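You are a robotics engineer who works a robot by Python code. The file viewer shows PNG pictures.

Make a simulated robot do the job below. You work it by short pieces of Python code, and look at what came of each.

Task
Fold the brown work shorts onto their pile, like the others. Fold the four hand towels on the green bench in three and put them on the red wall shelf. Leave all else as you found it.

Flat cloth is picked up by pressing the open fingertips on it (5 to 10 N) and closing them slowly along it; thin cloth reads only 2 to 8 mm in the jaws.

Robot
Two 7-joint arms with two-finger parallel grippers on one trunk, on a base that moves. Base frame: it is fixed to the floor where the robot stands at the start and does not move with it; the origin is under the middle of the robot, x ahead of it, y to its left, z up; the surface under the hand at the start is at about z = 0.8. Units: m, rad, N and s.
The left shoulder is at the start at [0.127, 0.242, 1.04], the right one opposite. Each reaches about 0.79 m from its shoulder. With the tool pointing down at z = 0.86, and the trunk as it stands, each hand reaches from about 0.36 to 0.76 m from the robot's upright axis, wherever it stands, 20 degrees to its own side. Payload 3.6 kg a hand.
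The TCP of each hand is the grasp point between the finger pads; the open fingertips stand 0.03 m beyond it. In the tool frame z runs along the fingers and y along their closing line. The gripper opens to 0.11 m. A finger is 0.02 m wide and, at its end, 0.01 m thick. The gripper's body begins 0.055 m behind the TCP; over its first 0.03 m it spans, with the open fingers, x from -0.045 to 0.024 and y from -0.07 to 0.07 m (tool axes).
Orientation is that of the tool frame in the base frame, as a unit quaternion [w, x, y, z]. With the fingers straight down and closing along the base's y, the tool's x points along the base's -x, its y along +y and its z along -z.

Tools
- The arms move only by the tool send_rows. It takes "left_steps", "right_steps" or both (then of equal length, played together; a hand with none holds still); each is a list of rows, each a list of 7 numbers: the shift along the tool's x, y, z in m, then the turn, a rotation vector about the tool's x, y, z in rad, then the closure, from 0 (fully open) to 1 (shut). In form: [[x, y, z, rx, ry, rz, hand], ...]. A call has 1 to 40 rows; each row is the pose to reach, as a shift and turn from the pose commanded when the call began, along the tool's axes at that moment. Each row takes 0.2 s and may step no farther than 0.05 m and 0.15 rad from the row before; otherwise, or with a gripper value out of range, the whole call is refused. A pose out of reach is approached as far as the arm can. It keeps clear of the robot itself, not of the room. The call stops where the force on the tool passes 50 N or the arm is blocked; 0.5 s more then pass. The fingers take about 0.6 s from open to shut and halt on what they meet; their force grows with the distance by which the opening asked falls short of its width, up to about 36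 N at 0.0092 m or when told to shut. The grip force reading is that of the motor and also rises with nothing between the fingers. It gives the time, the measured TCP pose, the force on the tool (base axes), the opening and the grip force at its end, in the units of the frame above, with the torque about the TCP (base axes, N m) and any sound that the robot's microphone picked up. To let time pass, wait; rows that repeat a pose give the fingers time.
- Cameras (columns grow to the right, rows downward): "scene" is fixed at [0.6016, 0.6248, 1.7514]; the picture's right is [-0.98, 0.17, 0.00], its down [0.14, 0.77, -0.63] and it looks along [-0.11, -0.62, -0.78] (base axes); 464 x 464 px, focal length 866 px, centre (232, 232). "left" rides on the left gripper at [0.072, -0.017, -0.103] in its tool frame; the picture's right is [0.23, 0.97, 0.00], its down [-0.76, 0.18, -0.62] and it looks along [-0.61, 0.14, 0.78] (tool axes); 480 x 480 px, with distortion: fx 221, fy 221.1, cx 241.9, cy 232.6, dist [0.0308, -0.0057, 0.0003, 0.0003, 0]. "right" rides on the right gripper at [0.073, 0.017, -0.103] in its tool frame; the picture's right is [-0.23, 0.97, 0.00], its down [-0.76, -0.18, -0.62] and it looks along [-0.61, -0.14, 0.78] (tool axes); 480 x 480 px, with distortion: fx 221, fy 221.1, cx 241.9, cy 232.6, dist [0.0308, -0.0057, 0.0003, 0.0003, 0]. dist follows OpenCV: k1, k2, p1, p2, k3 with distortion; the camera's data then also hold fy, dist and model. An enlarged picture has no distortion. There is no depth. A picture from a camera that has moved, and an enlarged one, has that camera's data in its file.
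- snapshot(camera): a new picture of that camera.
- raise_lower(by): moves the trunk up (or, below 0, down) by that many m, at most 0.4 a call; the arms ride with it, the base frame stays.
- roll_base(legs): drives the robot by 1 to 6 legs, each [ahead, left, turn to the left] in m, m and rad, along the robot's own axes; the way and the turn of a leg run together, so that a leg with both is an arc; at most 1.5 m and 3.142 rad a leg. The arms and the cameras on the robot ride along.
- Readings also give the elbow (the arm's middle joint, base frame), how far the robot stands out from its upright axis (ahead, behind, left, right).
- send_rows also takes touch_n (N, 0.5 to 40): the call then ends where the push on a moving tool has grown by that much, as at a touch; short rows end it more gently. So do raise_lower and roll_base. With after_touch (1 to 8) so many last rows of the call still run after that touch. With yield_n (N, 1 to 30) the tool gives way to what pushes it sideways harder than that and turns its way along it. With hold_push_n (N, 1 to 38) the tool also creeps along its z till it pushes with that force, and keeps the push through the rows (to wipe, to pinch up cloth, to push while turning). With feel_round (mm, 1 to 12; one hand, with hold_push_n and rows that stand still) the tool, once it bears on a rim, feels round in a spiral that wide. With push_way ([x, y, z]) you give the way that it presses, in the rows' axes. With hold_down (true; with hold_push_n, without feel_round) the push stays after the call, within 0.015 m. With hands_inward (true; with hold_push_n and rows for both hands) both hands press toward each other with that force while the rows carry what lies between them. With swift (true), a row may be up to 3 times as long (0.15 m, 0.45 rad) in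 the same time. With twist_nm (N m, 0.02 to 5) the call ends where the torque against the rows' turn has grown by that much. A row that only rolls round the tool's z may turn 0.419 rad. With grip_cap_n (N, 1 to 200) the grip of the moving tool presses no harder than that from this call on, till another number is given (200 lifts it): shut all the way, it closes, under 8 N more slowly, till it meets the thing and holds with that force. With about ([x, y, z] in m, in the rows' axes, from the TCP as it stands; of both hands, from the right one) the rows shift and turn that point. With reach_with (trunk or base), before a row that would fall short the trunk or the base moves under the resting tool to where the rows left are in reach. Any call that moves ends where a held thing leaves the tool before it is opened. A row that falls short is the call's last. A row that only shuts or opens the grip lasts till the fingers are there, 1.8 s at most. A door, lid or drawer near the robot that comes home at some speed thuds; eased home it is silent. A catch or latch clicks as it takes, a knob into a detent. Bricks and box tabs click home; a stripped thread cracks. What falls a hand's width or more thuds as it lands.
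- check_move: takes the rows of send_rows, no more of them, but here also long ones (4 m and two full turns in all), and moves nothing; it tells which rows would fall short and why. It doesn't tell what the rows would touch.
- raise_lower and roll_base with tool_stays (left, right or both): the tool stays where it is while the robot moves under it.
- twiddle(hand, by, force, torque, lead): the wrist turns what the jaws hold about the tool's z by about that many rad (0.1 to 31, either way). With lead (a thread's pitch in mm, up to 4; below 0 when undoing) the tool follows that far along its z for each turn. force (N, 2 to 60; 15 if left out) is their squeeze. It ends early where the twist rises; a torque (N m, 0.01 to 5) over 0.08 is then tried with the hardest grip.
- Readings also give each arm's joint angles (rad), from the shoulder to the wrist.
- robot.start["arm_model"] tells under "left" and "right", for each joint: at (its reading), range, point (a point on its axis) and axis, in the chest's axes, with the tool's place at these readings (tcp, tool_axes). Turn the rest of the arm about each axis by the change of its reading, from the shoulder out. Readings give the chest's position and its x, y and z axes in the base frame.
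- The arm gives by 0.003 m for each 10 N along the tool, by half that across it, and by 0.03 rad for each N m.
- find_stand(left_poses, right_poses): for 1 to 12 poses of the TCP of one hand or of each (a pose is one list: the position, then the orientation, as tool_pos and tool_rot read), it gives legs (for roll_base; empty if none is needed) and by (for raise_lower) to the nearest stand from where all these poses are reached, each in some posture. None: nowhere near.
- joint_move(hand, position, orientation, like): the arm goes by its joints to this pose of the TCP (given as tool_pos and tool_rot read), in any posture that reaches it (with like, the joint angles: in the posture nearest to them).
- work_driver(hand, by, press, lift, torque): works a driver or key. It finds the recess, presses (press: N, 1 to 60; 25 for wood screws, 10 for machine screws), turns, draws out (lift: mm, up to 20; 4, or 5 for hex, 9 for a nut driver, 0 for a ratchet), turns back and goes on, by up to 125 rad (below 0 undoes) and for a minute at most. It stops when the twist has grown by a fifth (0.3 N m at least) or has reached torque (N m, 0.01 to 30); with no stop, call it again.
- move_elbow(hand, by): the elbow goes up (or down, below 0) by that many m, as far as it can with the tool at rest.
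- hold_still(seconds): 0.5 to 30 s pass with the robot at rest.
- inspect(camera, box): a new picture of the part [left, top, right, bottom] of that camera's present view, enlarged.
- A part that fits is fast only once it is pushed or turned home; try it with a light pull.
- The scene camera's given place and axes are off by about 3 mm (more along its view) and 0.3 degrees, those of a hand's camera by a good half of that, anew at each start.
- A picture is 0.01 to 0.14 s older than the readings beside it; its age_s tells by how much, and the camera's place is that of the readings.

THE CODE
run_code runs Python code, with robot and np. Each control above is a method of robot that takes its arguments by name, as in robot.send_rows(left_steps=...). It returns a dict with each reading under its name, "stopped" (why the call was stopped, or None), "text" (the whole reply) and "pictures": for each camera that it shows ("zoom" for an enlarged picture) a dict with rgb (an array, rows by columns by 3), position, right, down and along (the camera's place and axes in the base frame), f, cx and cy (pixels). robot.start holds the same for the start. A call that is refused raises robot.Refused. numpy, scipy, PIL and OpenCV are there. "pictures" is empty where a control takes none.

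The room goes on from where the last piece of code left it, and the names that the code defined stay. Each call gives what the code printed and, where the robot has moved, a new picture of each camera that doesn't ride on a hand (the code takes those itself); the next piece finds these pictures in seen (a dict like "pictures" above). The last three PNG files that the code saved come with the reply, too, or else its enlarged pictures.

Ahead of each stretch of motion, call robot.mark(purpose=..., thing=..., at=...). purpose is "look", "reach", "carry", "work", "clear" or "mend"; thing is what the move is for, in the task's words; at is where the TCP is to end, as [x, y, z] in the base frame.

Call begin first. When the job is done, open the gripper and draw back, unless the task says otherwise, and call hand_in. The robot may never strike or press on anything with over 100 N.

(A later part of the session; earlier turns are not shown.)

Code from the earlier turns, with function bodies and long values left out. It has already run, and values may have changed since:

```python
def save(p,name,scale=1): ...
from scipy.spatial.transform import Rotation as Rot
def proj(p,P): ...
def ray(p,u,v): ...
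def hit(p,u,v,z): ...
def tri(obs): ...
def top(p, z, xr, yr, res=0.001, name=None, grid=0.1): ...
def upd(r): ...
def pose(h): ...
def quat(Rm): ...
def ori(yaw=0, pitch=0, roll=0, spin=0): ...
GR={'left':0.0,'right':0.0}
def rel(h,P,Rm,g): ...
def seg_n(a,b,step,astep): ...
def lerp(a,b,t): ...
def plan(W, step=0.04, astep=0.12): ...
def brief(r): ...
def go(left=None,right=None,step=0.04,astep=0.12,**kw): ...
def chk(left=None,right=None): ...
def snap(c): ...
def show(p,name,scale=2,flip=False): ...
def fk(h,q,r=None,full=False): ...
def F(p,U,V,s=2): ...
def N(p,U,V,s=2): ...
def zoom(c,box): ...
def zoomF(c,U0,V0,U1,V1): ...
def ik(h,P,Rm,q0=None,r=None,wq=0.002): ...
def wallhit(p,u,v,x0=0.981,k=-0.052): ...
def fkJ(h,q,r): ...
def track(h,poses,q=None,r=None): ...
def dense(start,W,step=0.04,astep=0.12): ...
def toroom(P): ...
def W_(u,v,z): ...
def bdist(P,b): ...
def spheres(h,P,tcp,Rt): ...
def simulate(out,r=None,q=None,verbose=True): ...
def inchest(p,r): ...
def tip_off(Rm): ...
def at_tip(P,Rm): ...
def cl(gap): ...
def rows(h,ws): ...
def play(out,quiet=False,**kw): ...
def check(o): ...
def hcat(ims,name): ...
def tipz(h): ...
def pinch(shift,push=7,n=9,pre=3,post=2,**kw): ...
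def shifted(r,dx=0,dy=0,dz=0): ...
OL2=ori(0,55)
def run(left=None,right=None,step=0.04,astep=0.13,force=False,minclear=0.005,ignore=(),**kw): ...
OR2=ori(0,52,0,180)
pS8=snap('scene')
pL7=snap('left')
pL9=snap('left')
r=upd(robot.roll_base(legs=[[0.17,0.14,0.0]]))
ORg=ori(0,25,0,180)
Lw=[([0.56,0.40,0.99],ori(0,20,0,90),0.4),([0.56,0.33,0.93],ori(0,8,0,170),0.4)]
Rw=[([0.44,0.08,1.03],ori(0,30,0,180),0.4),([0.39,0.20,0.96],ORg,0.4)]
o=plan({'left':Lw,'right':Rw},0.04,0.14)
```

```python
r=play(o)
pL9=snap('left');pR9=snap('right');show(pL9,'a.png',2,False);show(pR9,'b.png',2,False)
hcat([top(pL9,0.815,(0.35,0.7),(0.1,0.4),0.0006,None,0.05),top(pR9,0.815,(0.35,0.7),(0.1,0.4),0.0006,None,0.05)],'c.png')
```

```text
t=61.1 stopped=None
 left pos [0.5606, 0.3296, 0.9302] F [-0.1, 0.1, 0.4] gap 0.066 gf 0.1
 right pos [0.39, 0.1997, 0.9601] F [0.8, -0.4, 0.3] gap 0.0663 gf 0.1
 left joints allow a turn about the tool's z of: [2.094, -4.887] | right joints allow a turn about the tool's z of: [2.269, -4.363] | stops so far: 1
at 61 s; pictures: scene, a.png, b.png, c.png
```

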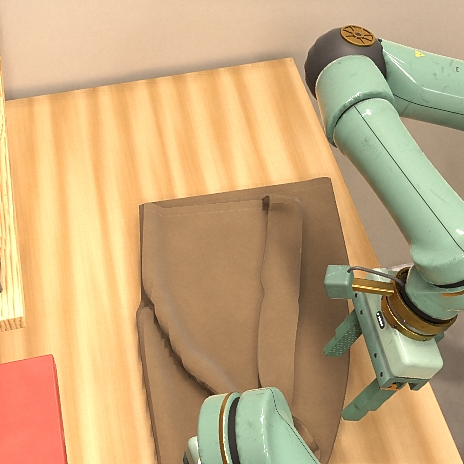

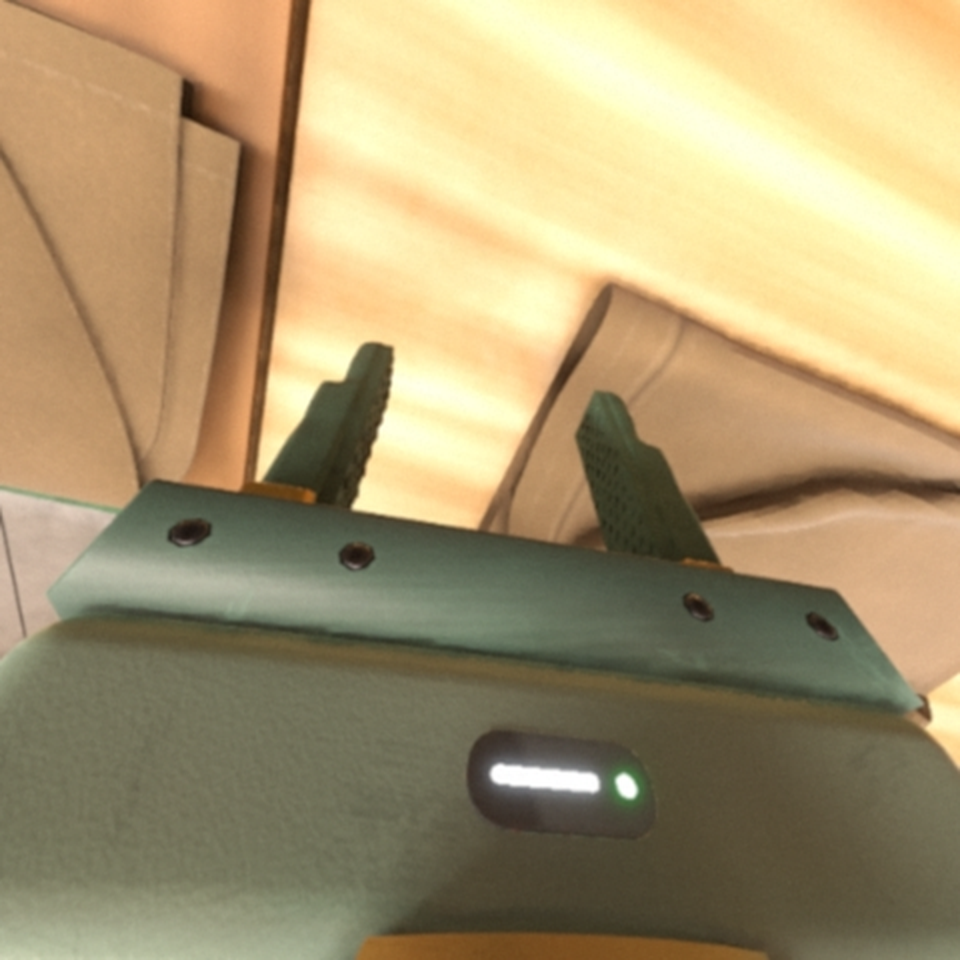

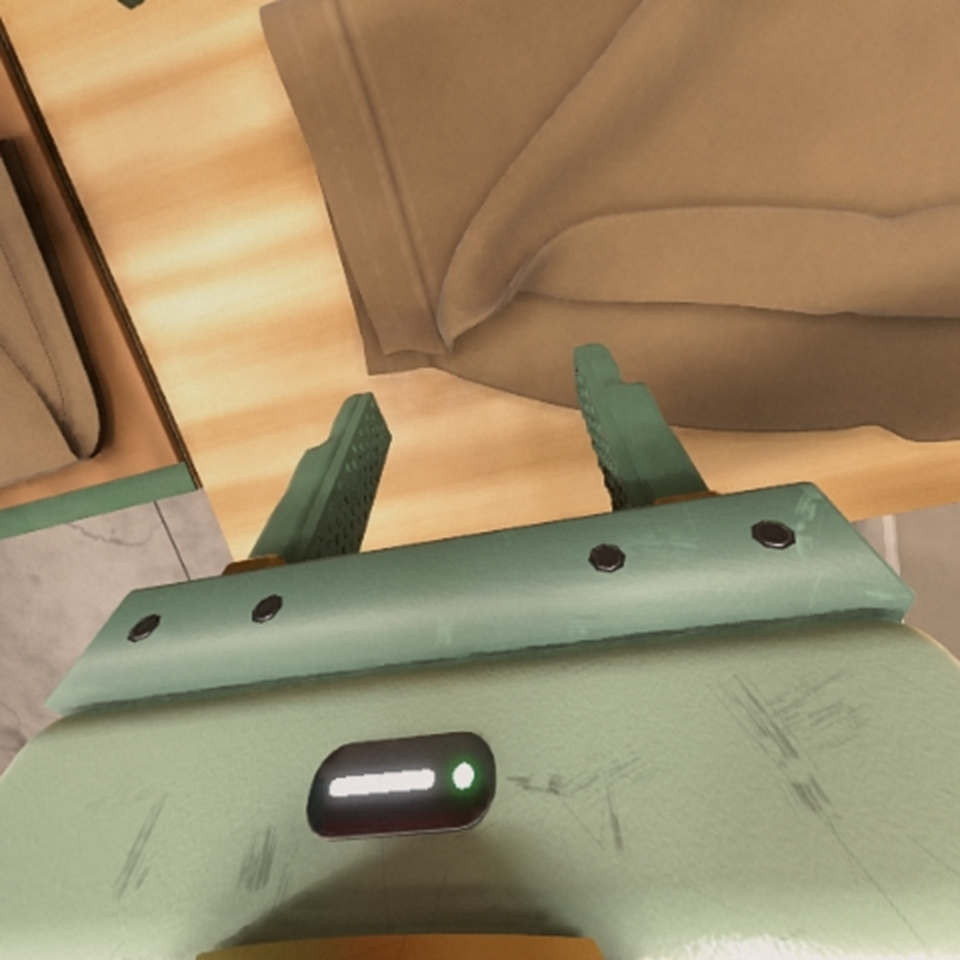

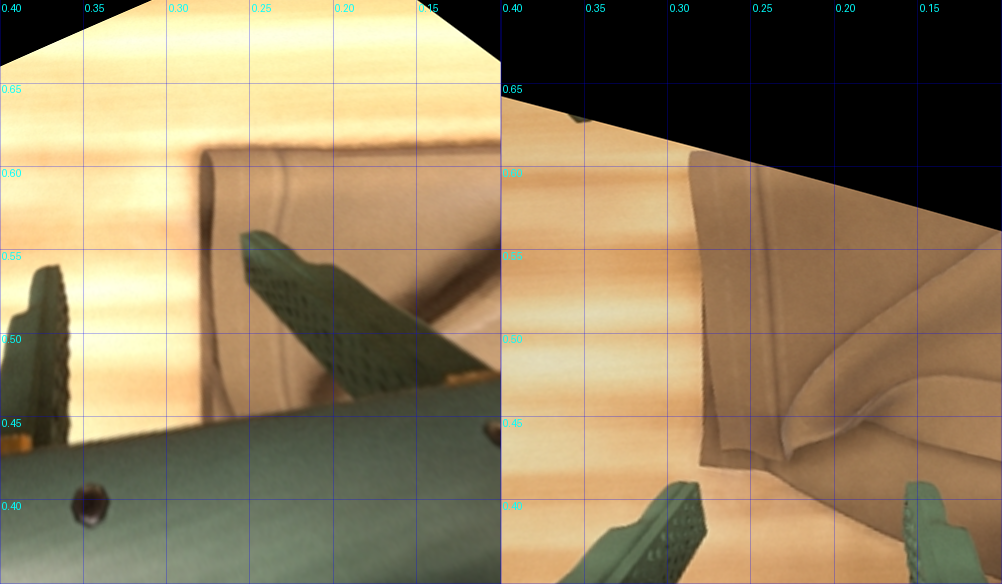

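```python
_sph=spheres
def spheres(h,P,tcp,Rt):
    return _sph(h,P,tcp,Rt)+[(tcp+Rt@np.array([-0.05,0,-0.095]),0.027,'box')]
def tip_off(Rm):
    z=Rm.apply([0,0,1]);x=Rm.apply([1,0,0])
    s=0 if abs(x[2])<0.05 else -np.sign(x[2])
    return 0.03*z+0.01*s*x
def orr(yaw=0,pitch=0,roll=0,spin=0):
    # roll about the horizontal heading axis applied last
    return Rot.from_euler('z',yaw,degrees=True)*Rot.from_euler('x',roll,degrees=True)*ori(0,pitch,0,spin)
OLg=orr(0,0,-6,180); ORg=orr(0,24,-6,180)
robot.mark(purpose='reach',thing='brown work shorts, waistband',at=[0.59,0.26,0.835])
r=run(left=[(at_tip([0.588,0.262,0.86],OLg),OLg,cl(0.056)),(at_tip([0.588,0.258,0.818],OLg),OLg,cl(0.056))],right=[(at_tip([0.445,0.255,0.86],ORg),ORg,cl(0.056)),(at_tip([0.447,0.257,0.818],ORg),ORg,cl(0.056))],step=0.03)
pL9=snap('left');pR9=snap('right');show(pL9,'a.png',2,False);show(pR9,'b.png',2,False)
```

```text
left n 6 maxerr 0.000@3 aerr 0.00@3 q [ 1.61 -0.08 -1.    0.75  1.76 -2.1  -1.71] elbow [0.35 0.45 1.  ] {}
right n 6 maxerr 0.000@3 aerr 0.00@0 q [ 1.86  0.17 -1.69  1.82 -2.64  1.95  1.02] elbow [ 0.36 -0.01  1.06] {}
 arms (0.017, 'fore', 'wrist', 5)
t=63.1 stopped=None
 left pos [0.5881, 0.2619, 0.8473] F [-0.2, 0.3, 0.2] gap 0.0558 gf 0.0
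 right pos [0.4433, 0.2605, 0.8486] F [0.4, 0.0, 0.2] gap 0.0554 gf 0.0
 left joints allow a turn about the tool's z of: [1.222, -4.712] | right joints allow a turn about the tool's z of: [2.094, -4.538] | stops so far: 1
at 63 s; pictures: scene, a.png, b.png
```

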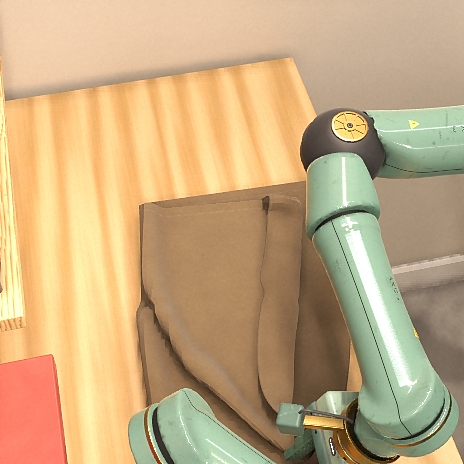

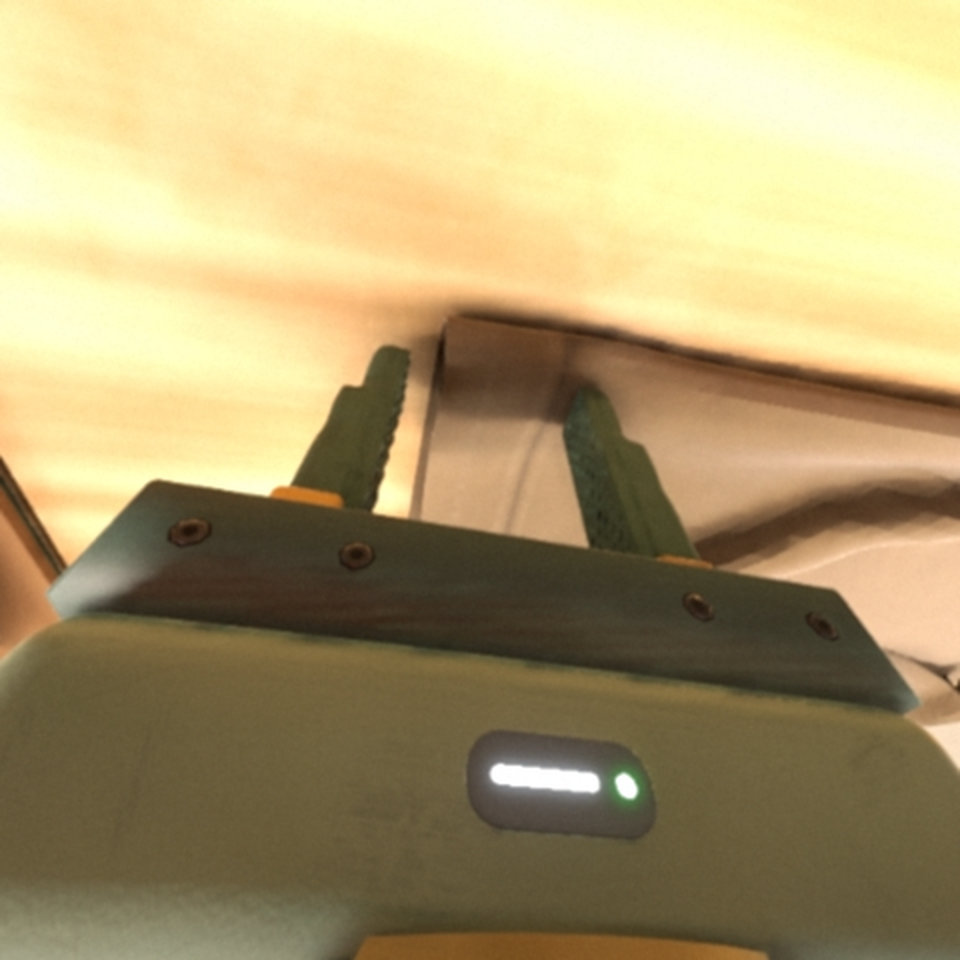

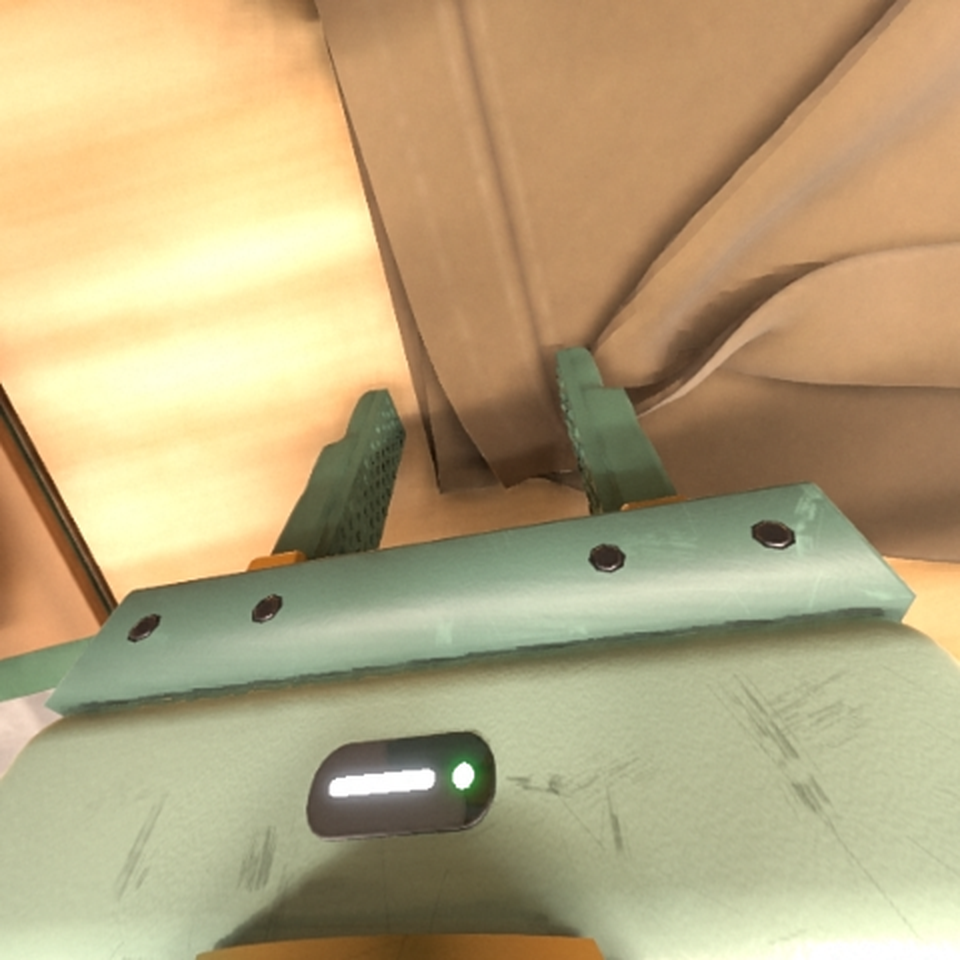

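```python
def press(hs,push=7,n=7,**kw):
    return play({h:[(*pose(h),GR[h])]*n for h in hs},hold_push_n=push,**kw)
robot.mark(purpose='work',thing='brown work shorts, pinch up the waistband',at=[0.588,0.245,0.835])
r=press(['left','right'],8,7); print(tipz('left'),tipz('right'),r['left_ft_torque'],r['right_ft_torque'])
r=pinch({'left':[0,-0.016,0],'right':[0,-0.016,0]},push=8,pre=1); print(tipz('left'),tipz('right'))
pL9=snap('left');pR9=snap('right');show(pL9,'a.png',2,False);show(pR9,'b.png',2,False)
```

```text
t=64.7 stopped=None
 left pos [0.5881, 0.2598, 0.8348] F [2.7, -0.7, 7.9] gap 0.0558 gf 0.1
 right pos [0.4479, 0.2594, 0.8371] F [-2.6, 0.8, 8.0] gap 0.0551 gf 0.0
 left_mean force: [0.6, 0.09, 2.25] | right_mean force: [-0.19, 0.08, 1.86] | left joints allow a turn about the tool's z of: [1.222, -4.712] | right joints allow a turn about the tool's z of: [2.094, -4.538] | stops so far: 1
[0.5884 0.2568 0.805 ] [0.4509 0.2562 0.8058] [0.15, -0.1, -0.09] [0.23, 0.1, 0.05]
t=67.3 stopped=None
 left pos [0.5879, 0.245, 0.8375] F [-2.3, 3.0, 8.4] gap 0.0071 gf 27.6
 right pos [0.4502, 0.2449, 0.8385] F [3.7, 1.6, 10.1] gap 0.0071 gf 24.7
 left_mean force: [-2.58, 3.14, 9.13] | right_mean force: [4.08, 1.52, 10.26] | left joints allow a turn about the tool's z of: [1.222, -4.712] | right joints allow a turn about the tool's z of: [2.094, -4.538] | stops so far: 1
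[0.5882 0.2419 0.8077] [0.4536 0.2415 0.8072]
at 67 s; pictures: scene, a.png, b.png
```

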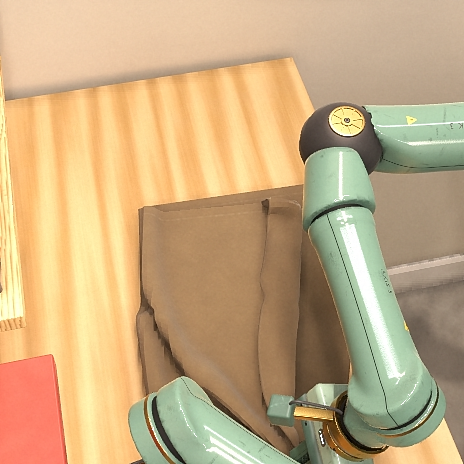

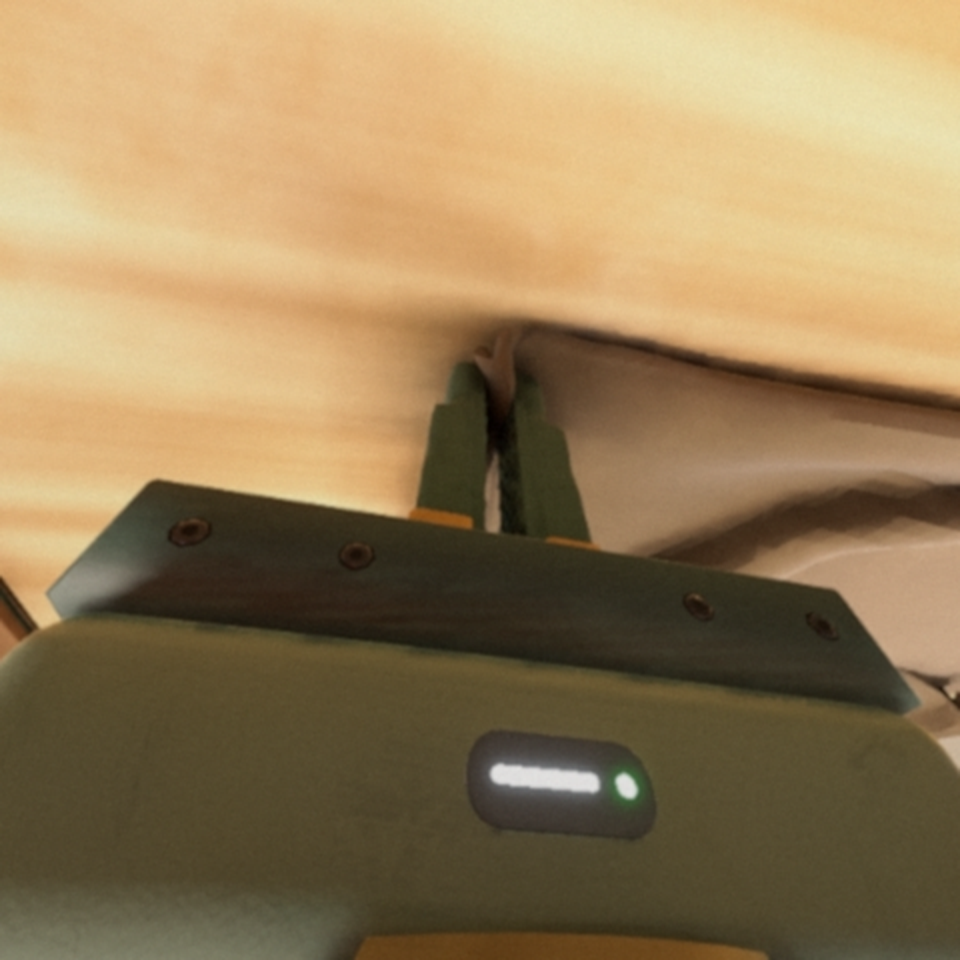

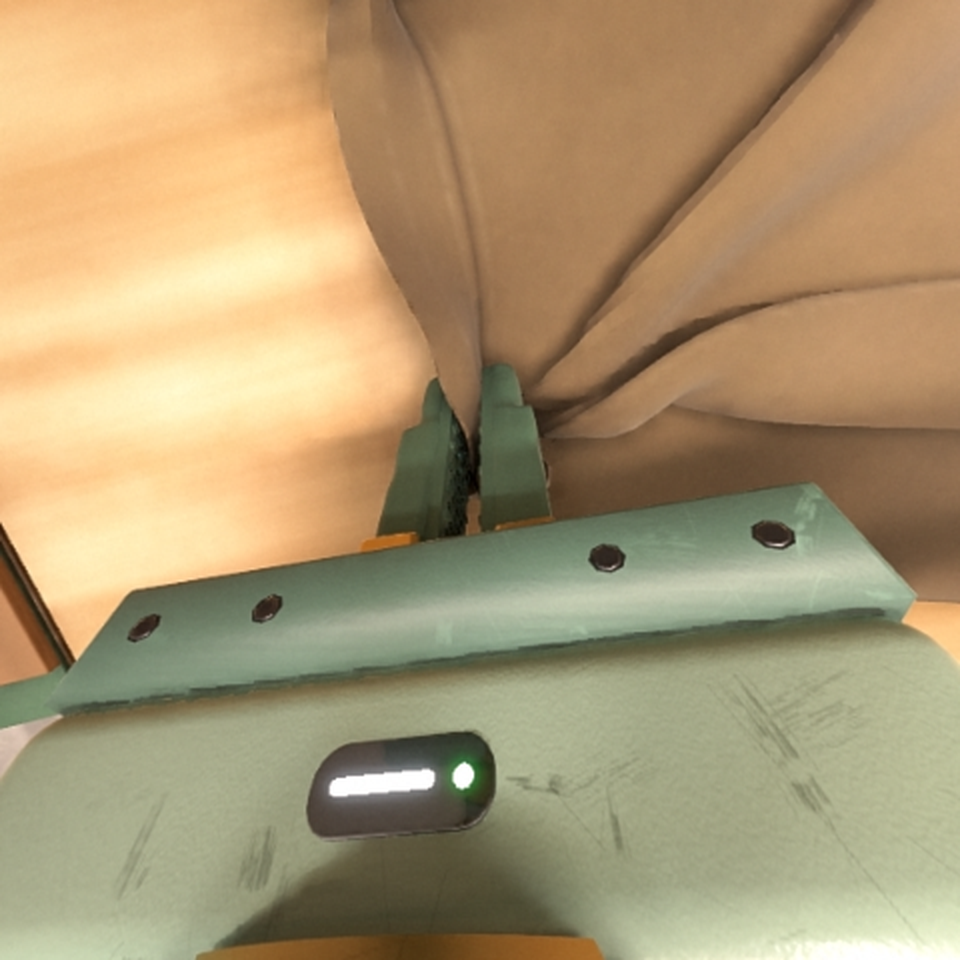

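```python
robot.mark(purpose='carry',thing='brown work shorts, to their pile',at=[0.58,0.735,1.36])
OLa=orr(10,0,0,180); ORa=orr(10,24,0,180)
r=run(left=[(at_tip([0.580,0.243,0.85],OLg),OLg,1),(at_tip([0.55,0.245,0.92],OLa),OLa,1)],right=[(at_tip([0.445,0.24,0.85],ORg),ORg,1),(at_tip([0.416,0.222,0.92],ORa),ORa,1)],step=0.02)
pL9=snap('left');pR9=snap('right');show(pL9,'a.png',2,False);show(pR9,'b.png',2,False)
```

```text
left n 7 maxerr 0.000@0 aerr 0.00@0 q [ 1.8  -0.09 -1.08  0.89  2.16 -2.46 -1.11] elbow [0.36 0.44 1.05] {}
right n 7 maxerr 0.000@0 aerr 0.00@0 q [ 2.06  0.4  -1.55  2.09 -2.37  1.87  0.92] elbow [ 0.34 -0.08  1.12] {}
 arms (0.015, 'fore', 'wrist', 0)
t=69.2 stopped=None
 left pos [0.5508, 0.2447, 0.9464] F [-0.6, 0.0, -0.5] gap 0.0061 gf 23.5
 right pos [0.4139, 0.219, 0.9475] F [1.1, -0.8, -0.4] gap 0.0068 gf 23.4
 left joints allow a turn about the tool's z of: [2.094, -4.538] | right joints allow a turn about the tool's z of: [2.443, -4.189] | stops so far: 1
at 69 s; pictures: scene, a.png, b.png
```

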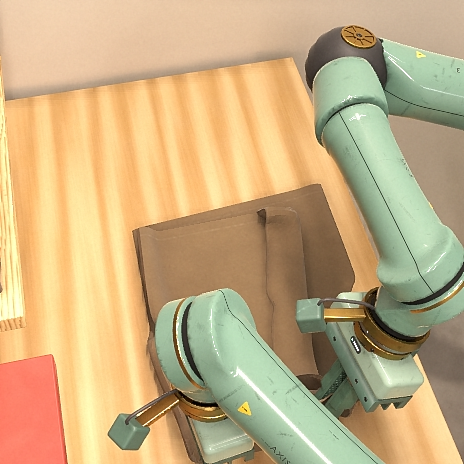

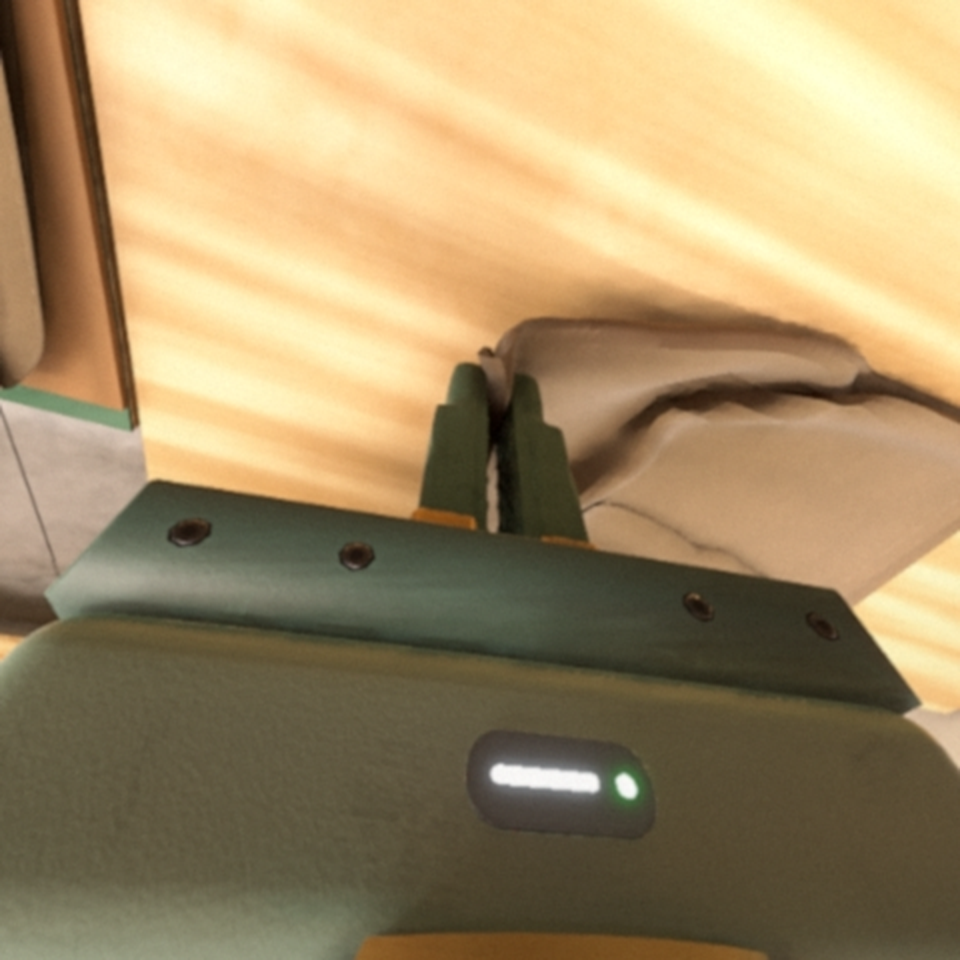

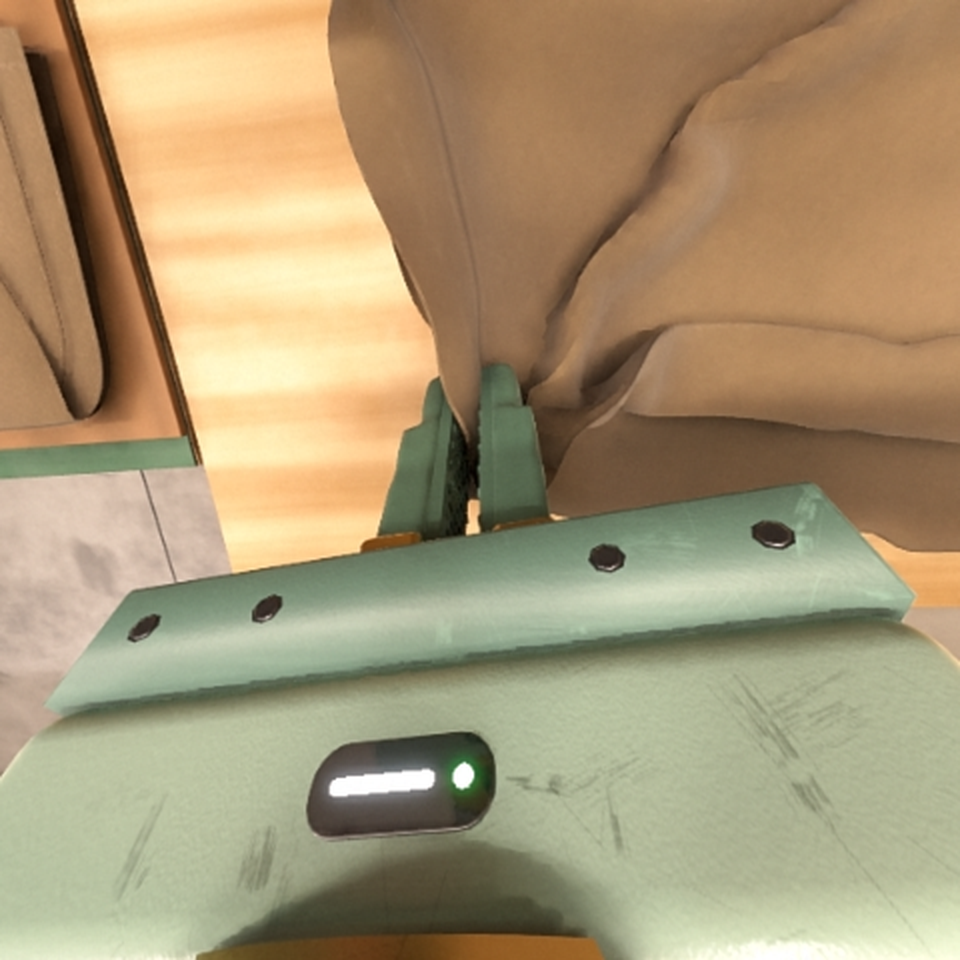

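```python
def pair(c,psi,half=0.069,tilt=0,pl=0,pr=24,g=1):
    # left hand at +half along heading psi; tilt = roll about that line
    d=np.array([np.cos(np.radians(psi)),np.sin(np.radians(psi)),0]); c=np.asarray(c,float)
    A=orr(psi,pl,tilt,180);B=orr(psi,pr,tilt,180)
    return (at_tip(c+half*d,A),A,g),(at_tip(c-half*d,B),B,g)
def pairs(lst):
    return dict(left=[p[0] for p in lst],right=[p[1] for p in lst])
r=run(**pairs([pair([0.47,0.22,0.97],28,pl=-4,pr=20),pair([0.46,0.20,1.02],45,pl=-10,pr=16)]),step=0.03)
r=upd(robot.raise_lower(by=0.33)); brief(r); print(r['chest position'],r['chest axes'][0],r['left_elbow'],r['right_elbow'])
pS8=snap('scene');pL9=snap('left');pR9=snap('right');show(pL9,'a.png',2,False);show(pR9,'b.png',2,False);show(pS8,'c.png')
```

```text
left n 6 maxerr 0.000@1 aerr 0.00@2 q [ 2.08  0.02 -1.29  0.95  2.71 -2.43 -0.39] elbow [0.35 0.48 1.14] {}
right n 6 maxerr 0.000@5 aerr 0.00@5 q [ 2.24  0.65 -1.44  1.96 -1.89  1.88 -0.03] elbow [ 0.29 -0.15  1.16] {}
 arms (0.013, 'box', 'cam', 3)
t=71.2 stopped=None
 left pos [0.5057, 0.2444, 1.0505] F [-0.5, -0.3, -1.0] gap 0.0061 gf 23.2
 right pos [0.4121, 0.1525, 1.0516] F [0.2, -0.5, -0.3] gap 0.0065 gf 23.9
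 left joints allow a turn about the tool's z of: [2.967, -3.665] | right joints allow a turn about the tool's z of: [3.491, -2.967] | stops so far: 1
t=73.6 stopped=None
 left pos [0.5068, 0.2445, 1.1747] F [-0.1, 0.3, -1.0] gap 0.0061 gf 23.8
 right pos [0.4131, 0.1525, 1.1752] F [0.3, -0.7, -1.1] gap 0.0065 gf 23.9
 left hand out of reach, approached as far as the arm can: row 1 | stops so far: 1
[-0.015, 0.2561, 1.1882] [0.989, -0.0017, -0.1477] [0.2911, 0.4071, 1.272] [0.2542, -0.1391, 1.2909]
at 74 s; pictures: scene, a.png, b.png, c.png
```

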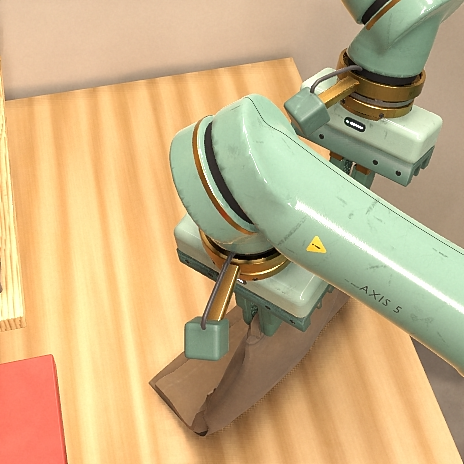

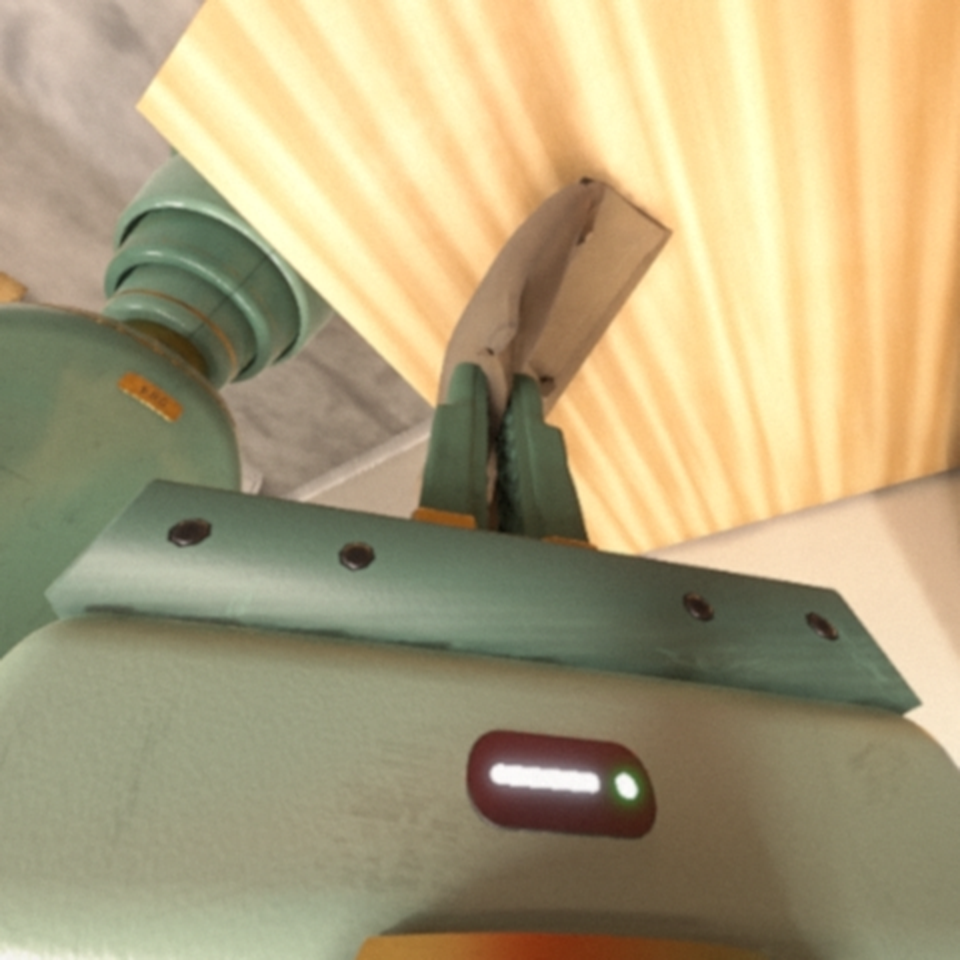

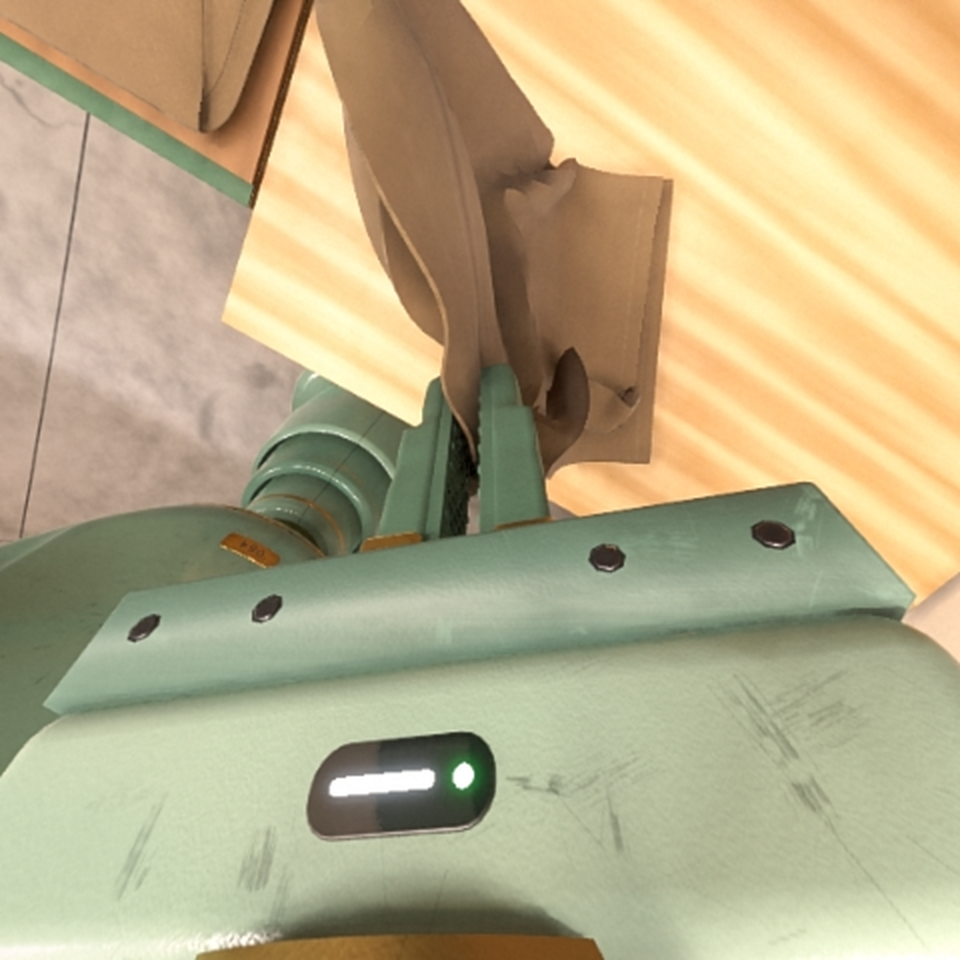

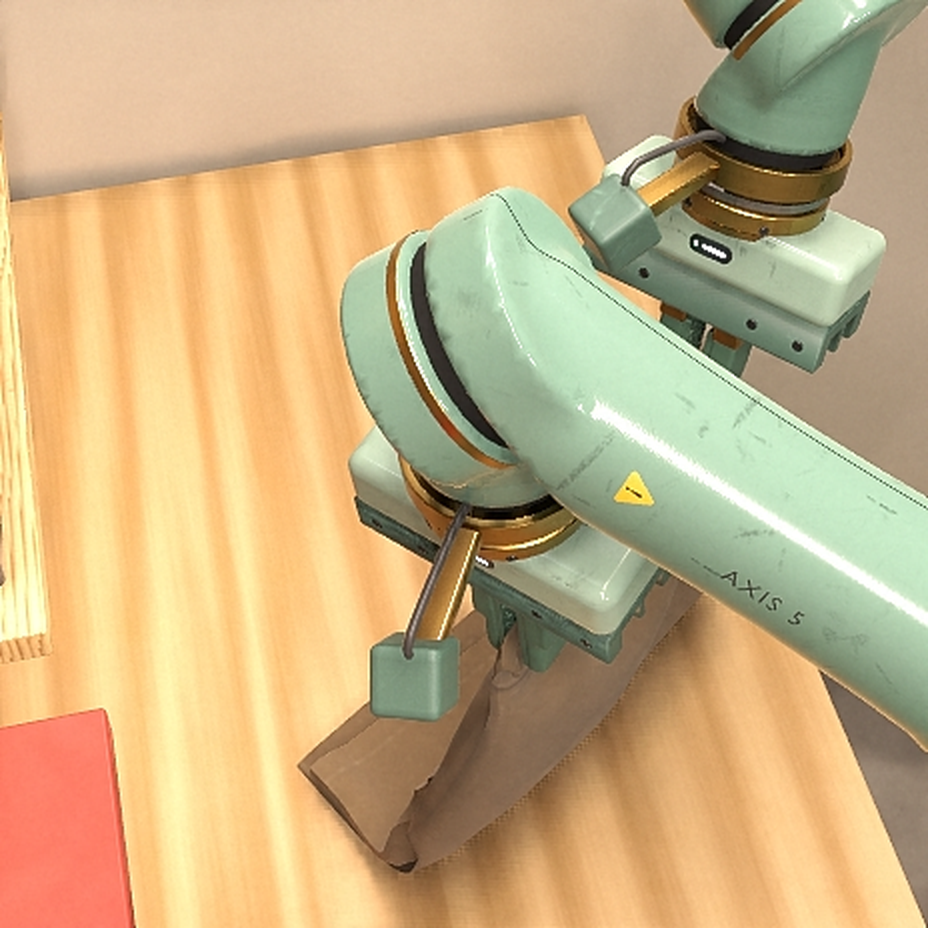

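```python
r=run(**pairs([pair([0.43,0.24,1.17],70,pl=-12,pr=16),pair([0.42,0.26,1.19],92,pl=-13,pr=16)]),step=0.03)
if r:
    r=upd(robot.raise_lower(by=0.16)); brief(r); print(r['chest position'],r['chest axes'][0],r['left_elbow'],r['right_elbow'])
    pS8=snap('scene');pL9=snap('left');pR9=snap('right');show(pL9,'a.png',2,False);show(pR9,'b.png',2,False);show(pS8,'c.png')
```

```text
left n 7 maxerr 0.000@1 aerr 0.00@0 q [ 2.1   0.42 -1.41  1.47  2.71 -2.11  0.34] elbow [0.28 0.6  1.3 ] {}
right n 7 maxerr 0.000@6 aerr 0.00@6 q [ 2.17  0.42 -1.53  1.44 -1.68  1.95 -1.15] elbow [ 0.27 -0.09  1.32] {}
 arms (0.012, 'box', 'cam', 0)
t=76.3 stopped=None
 left pos [0.4159, 0.3263, 1.2228] F [-0.3, -0.3, -0.6] gap 0.0061 gf 23.9
 right pos [0.4216, 0.1925, 1.2224] F [0.6, 0.0, -1.2] gap 0.0065 gf 23.5
 left joints allow a turn about the tool's z of: [3.84, -2.967] | right joints allow a turn about the tool's z of: [4.189, -1.745] | stops so far: 1
t=79.1 stopped=None
 left pos [0.4173, 0.326, 1.3817] F [0.0, 0.2, -0.8] gap 0.0061 gf 24.1
 right pos [0.4219, 0.1931, 1.3813] F [0.5, -0.3, -1.4] gap 0.0065 gf 23.4
 stops so far: 1
[-0.0526, 0.2562, 1.347] [0.9991, -0.0018, -0.0435] [0.244, 0.58, 1.4659] [0.2339, -0.0651, 1.4861]
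at 81 s; pictures: scene, a.png, b.png, c.png
```

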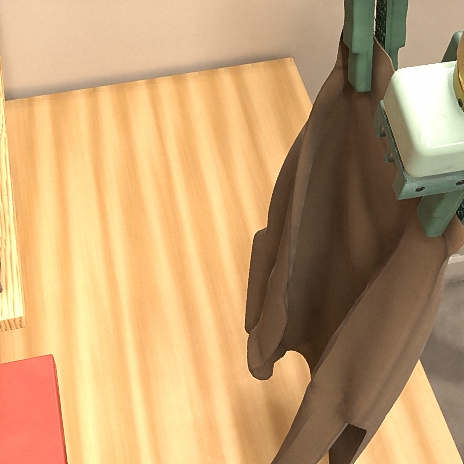

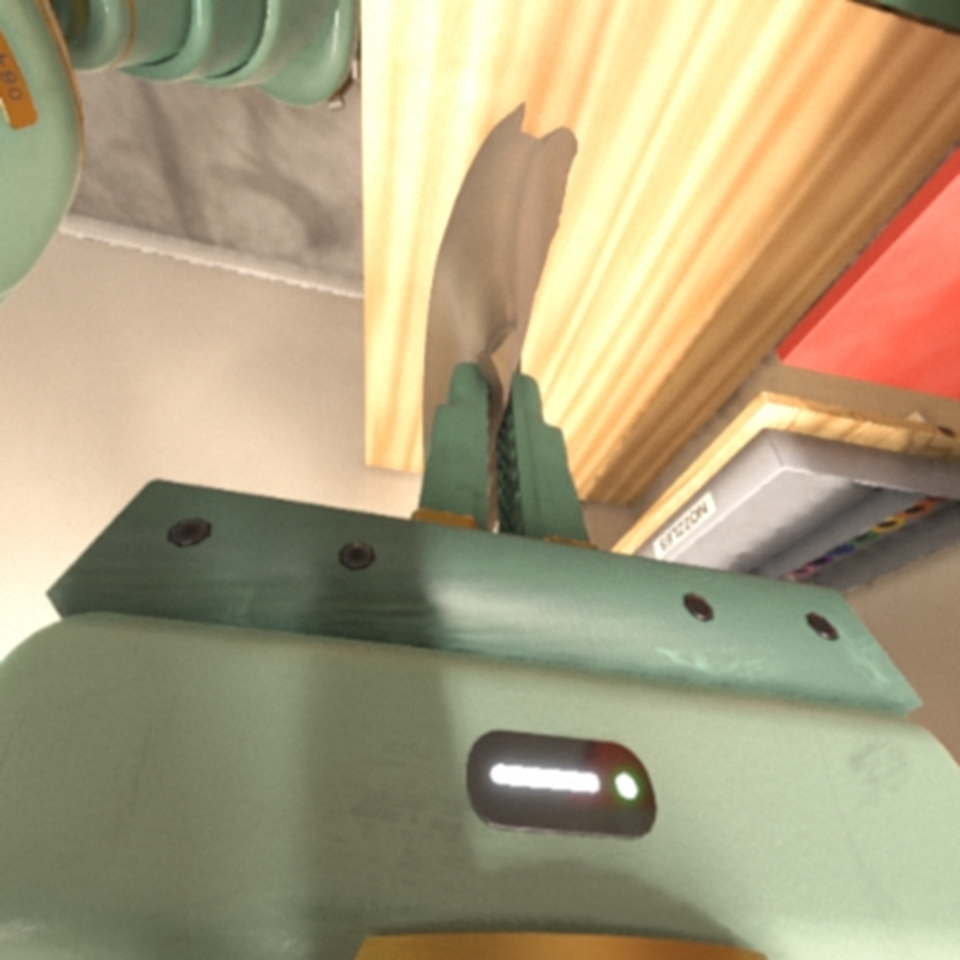

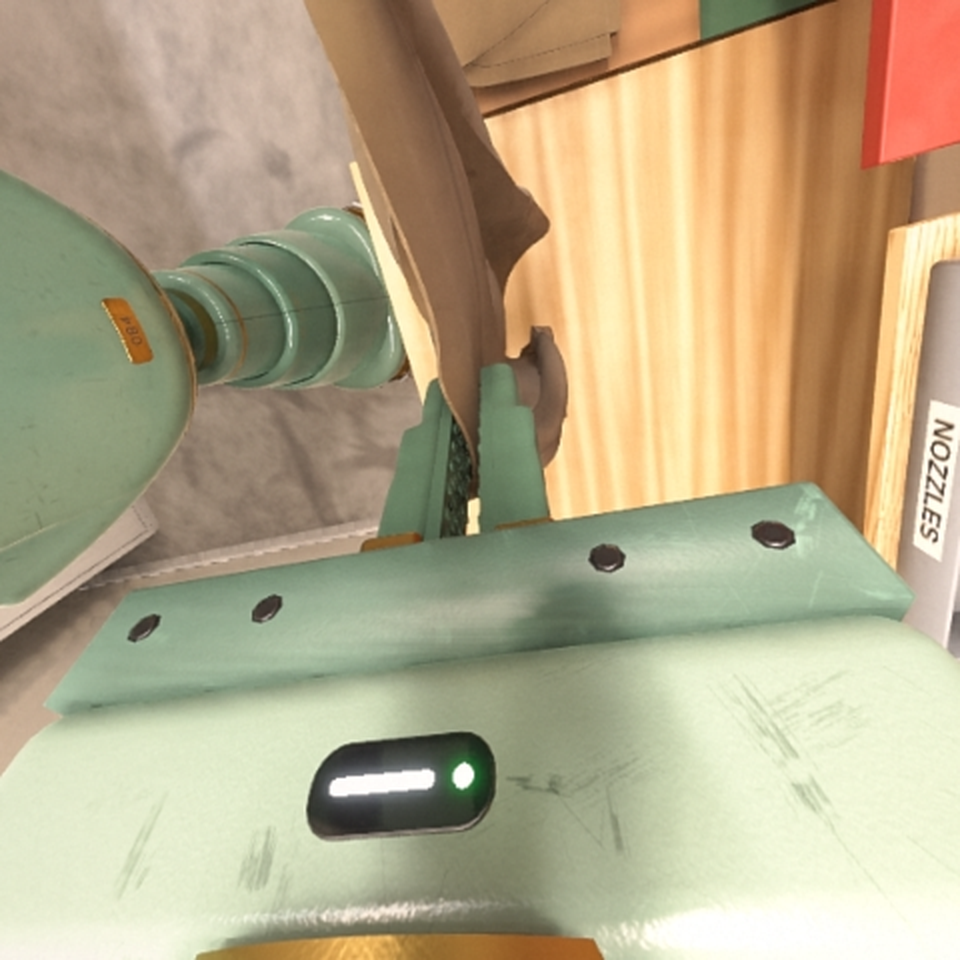

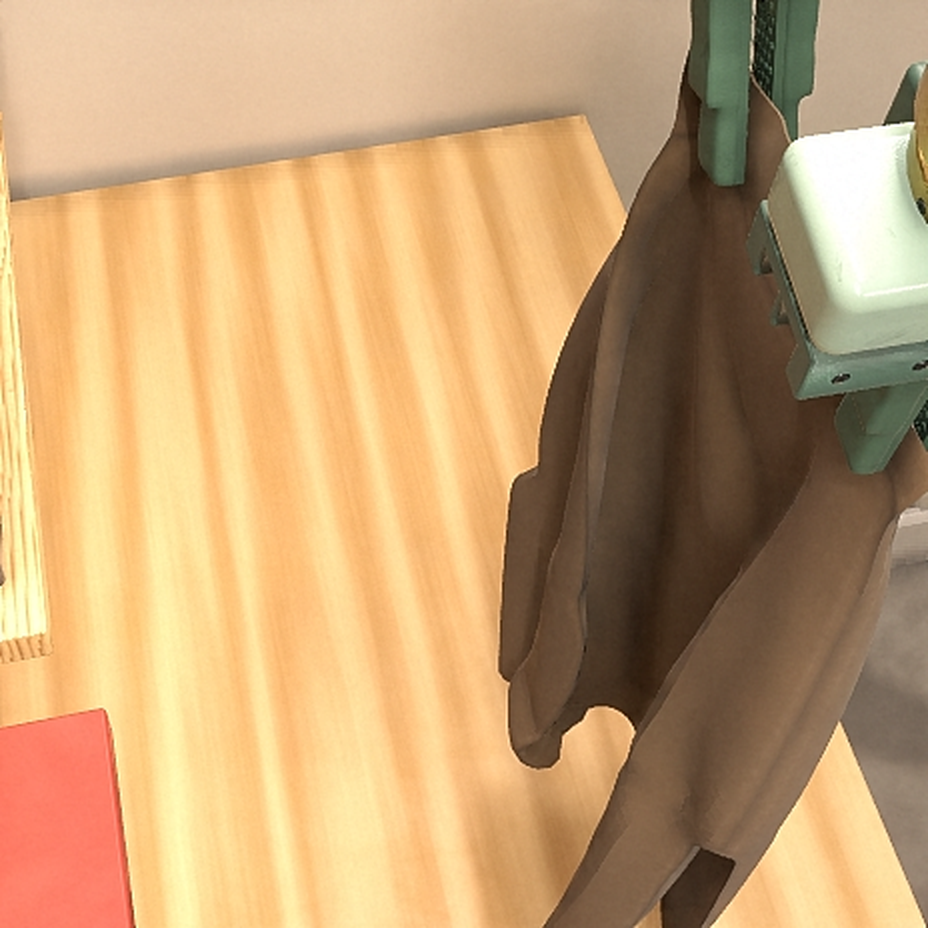

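```python
z1=zoom('scene',[220,130,420,464]);show(z1,'a.png')
z2=zoom('right',[150,20,330,260]);show(z2,'b.png')
z3=zoom('left',[170,30,330,220]);show(z3,'c.png')
print('hem pt',tri([N(pS8,545,765),N(pR9,545,330)]))
print('crotch',tri([N(pS8,697,845),N(pR9,545,215)]))
```

```text
hem pt (array([0.47094018, 0.16179686, 0.88459531]), array([0.0029, 0.0029]))
crotch (array([0.45590253, 0.28815708, 1.04579529]), array([0.0195, 0.0195]))
at 83 s; pictures: a.png, b.png, c.png
```

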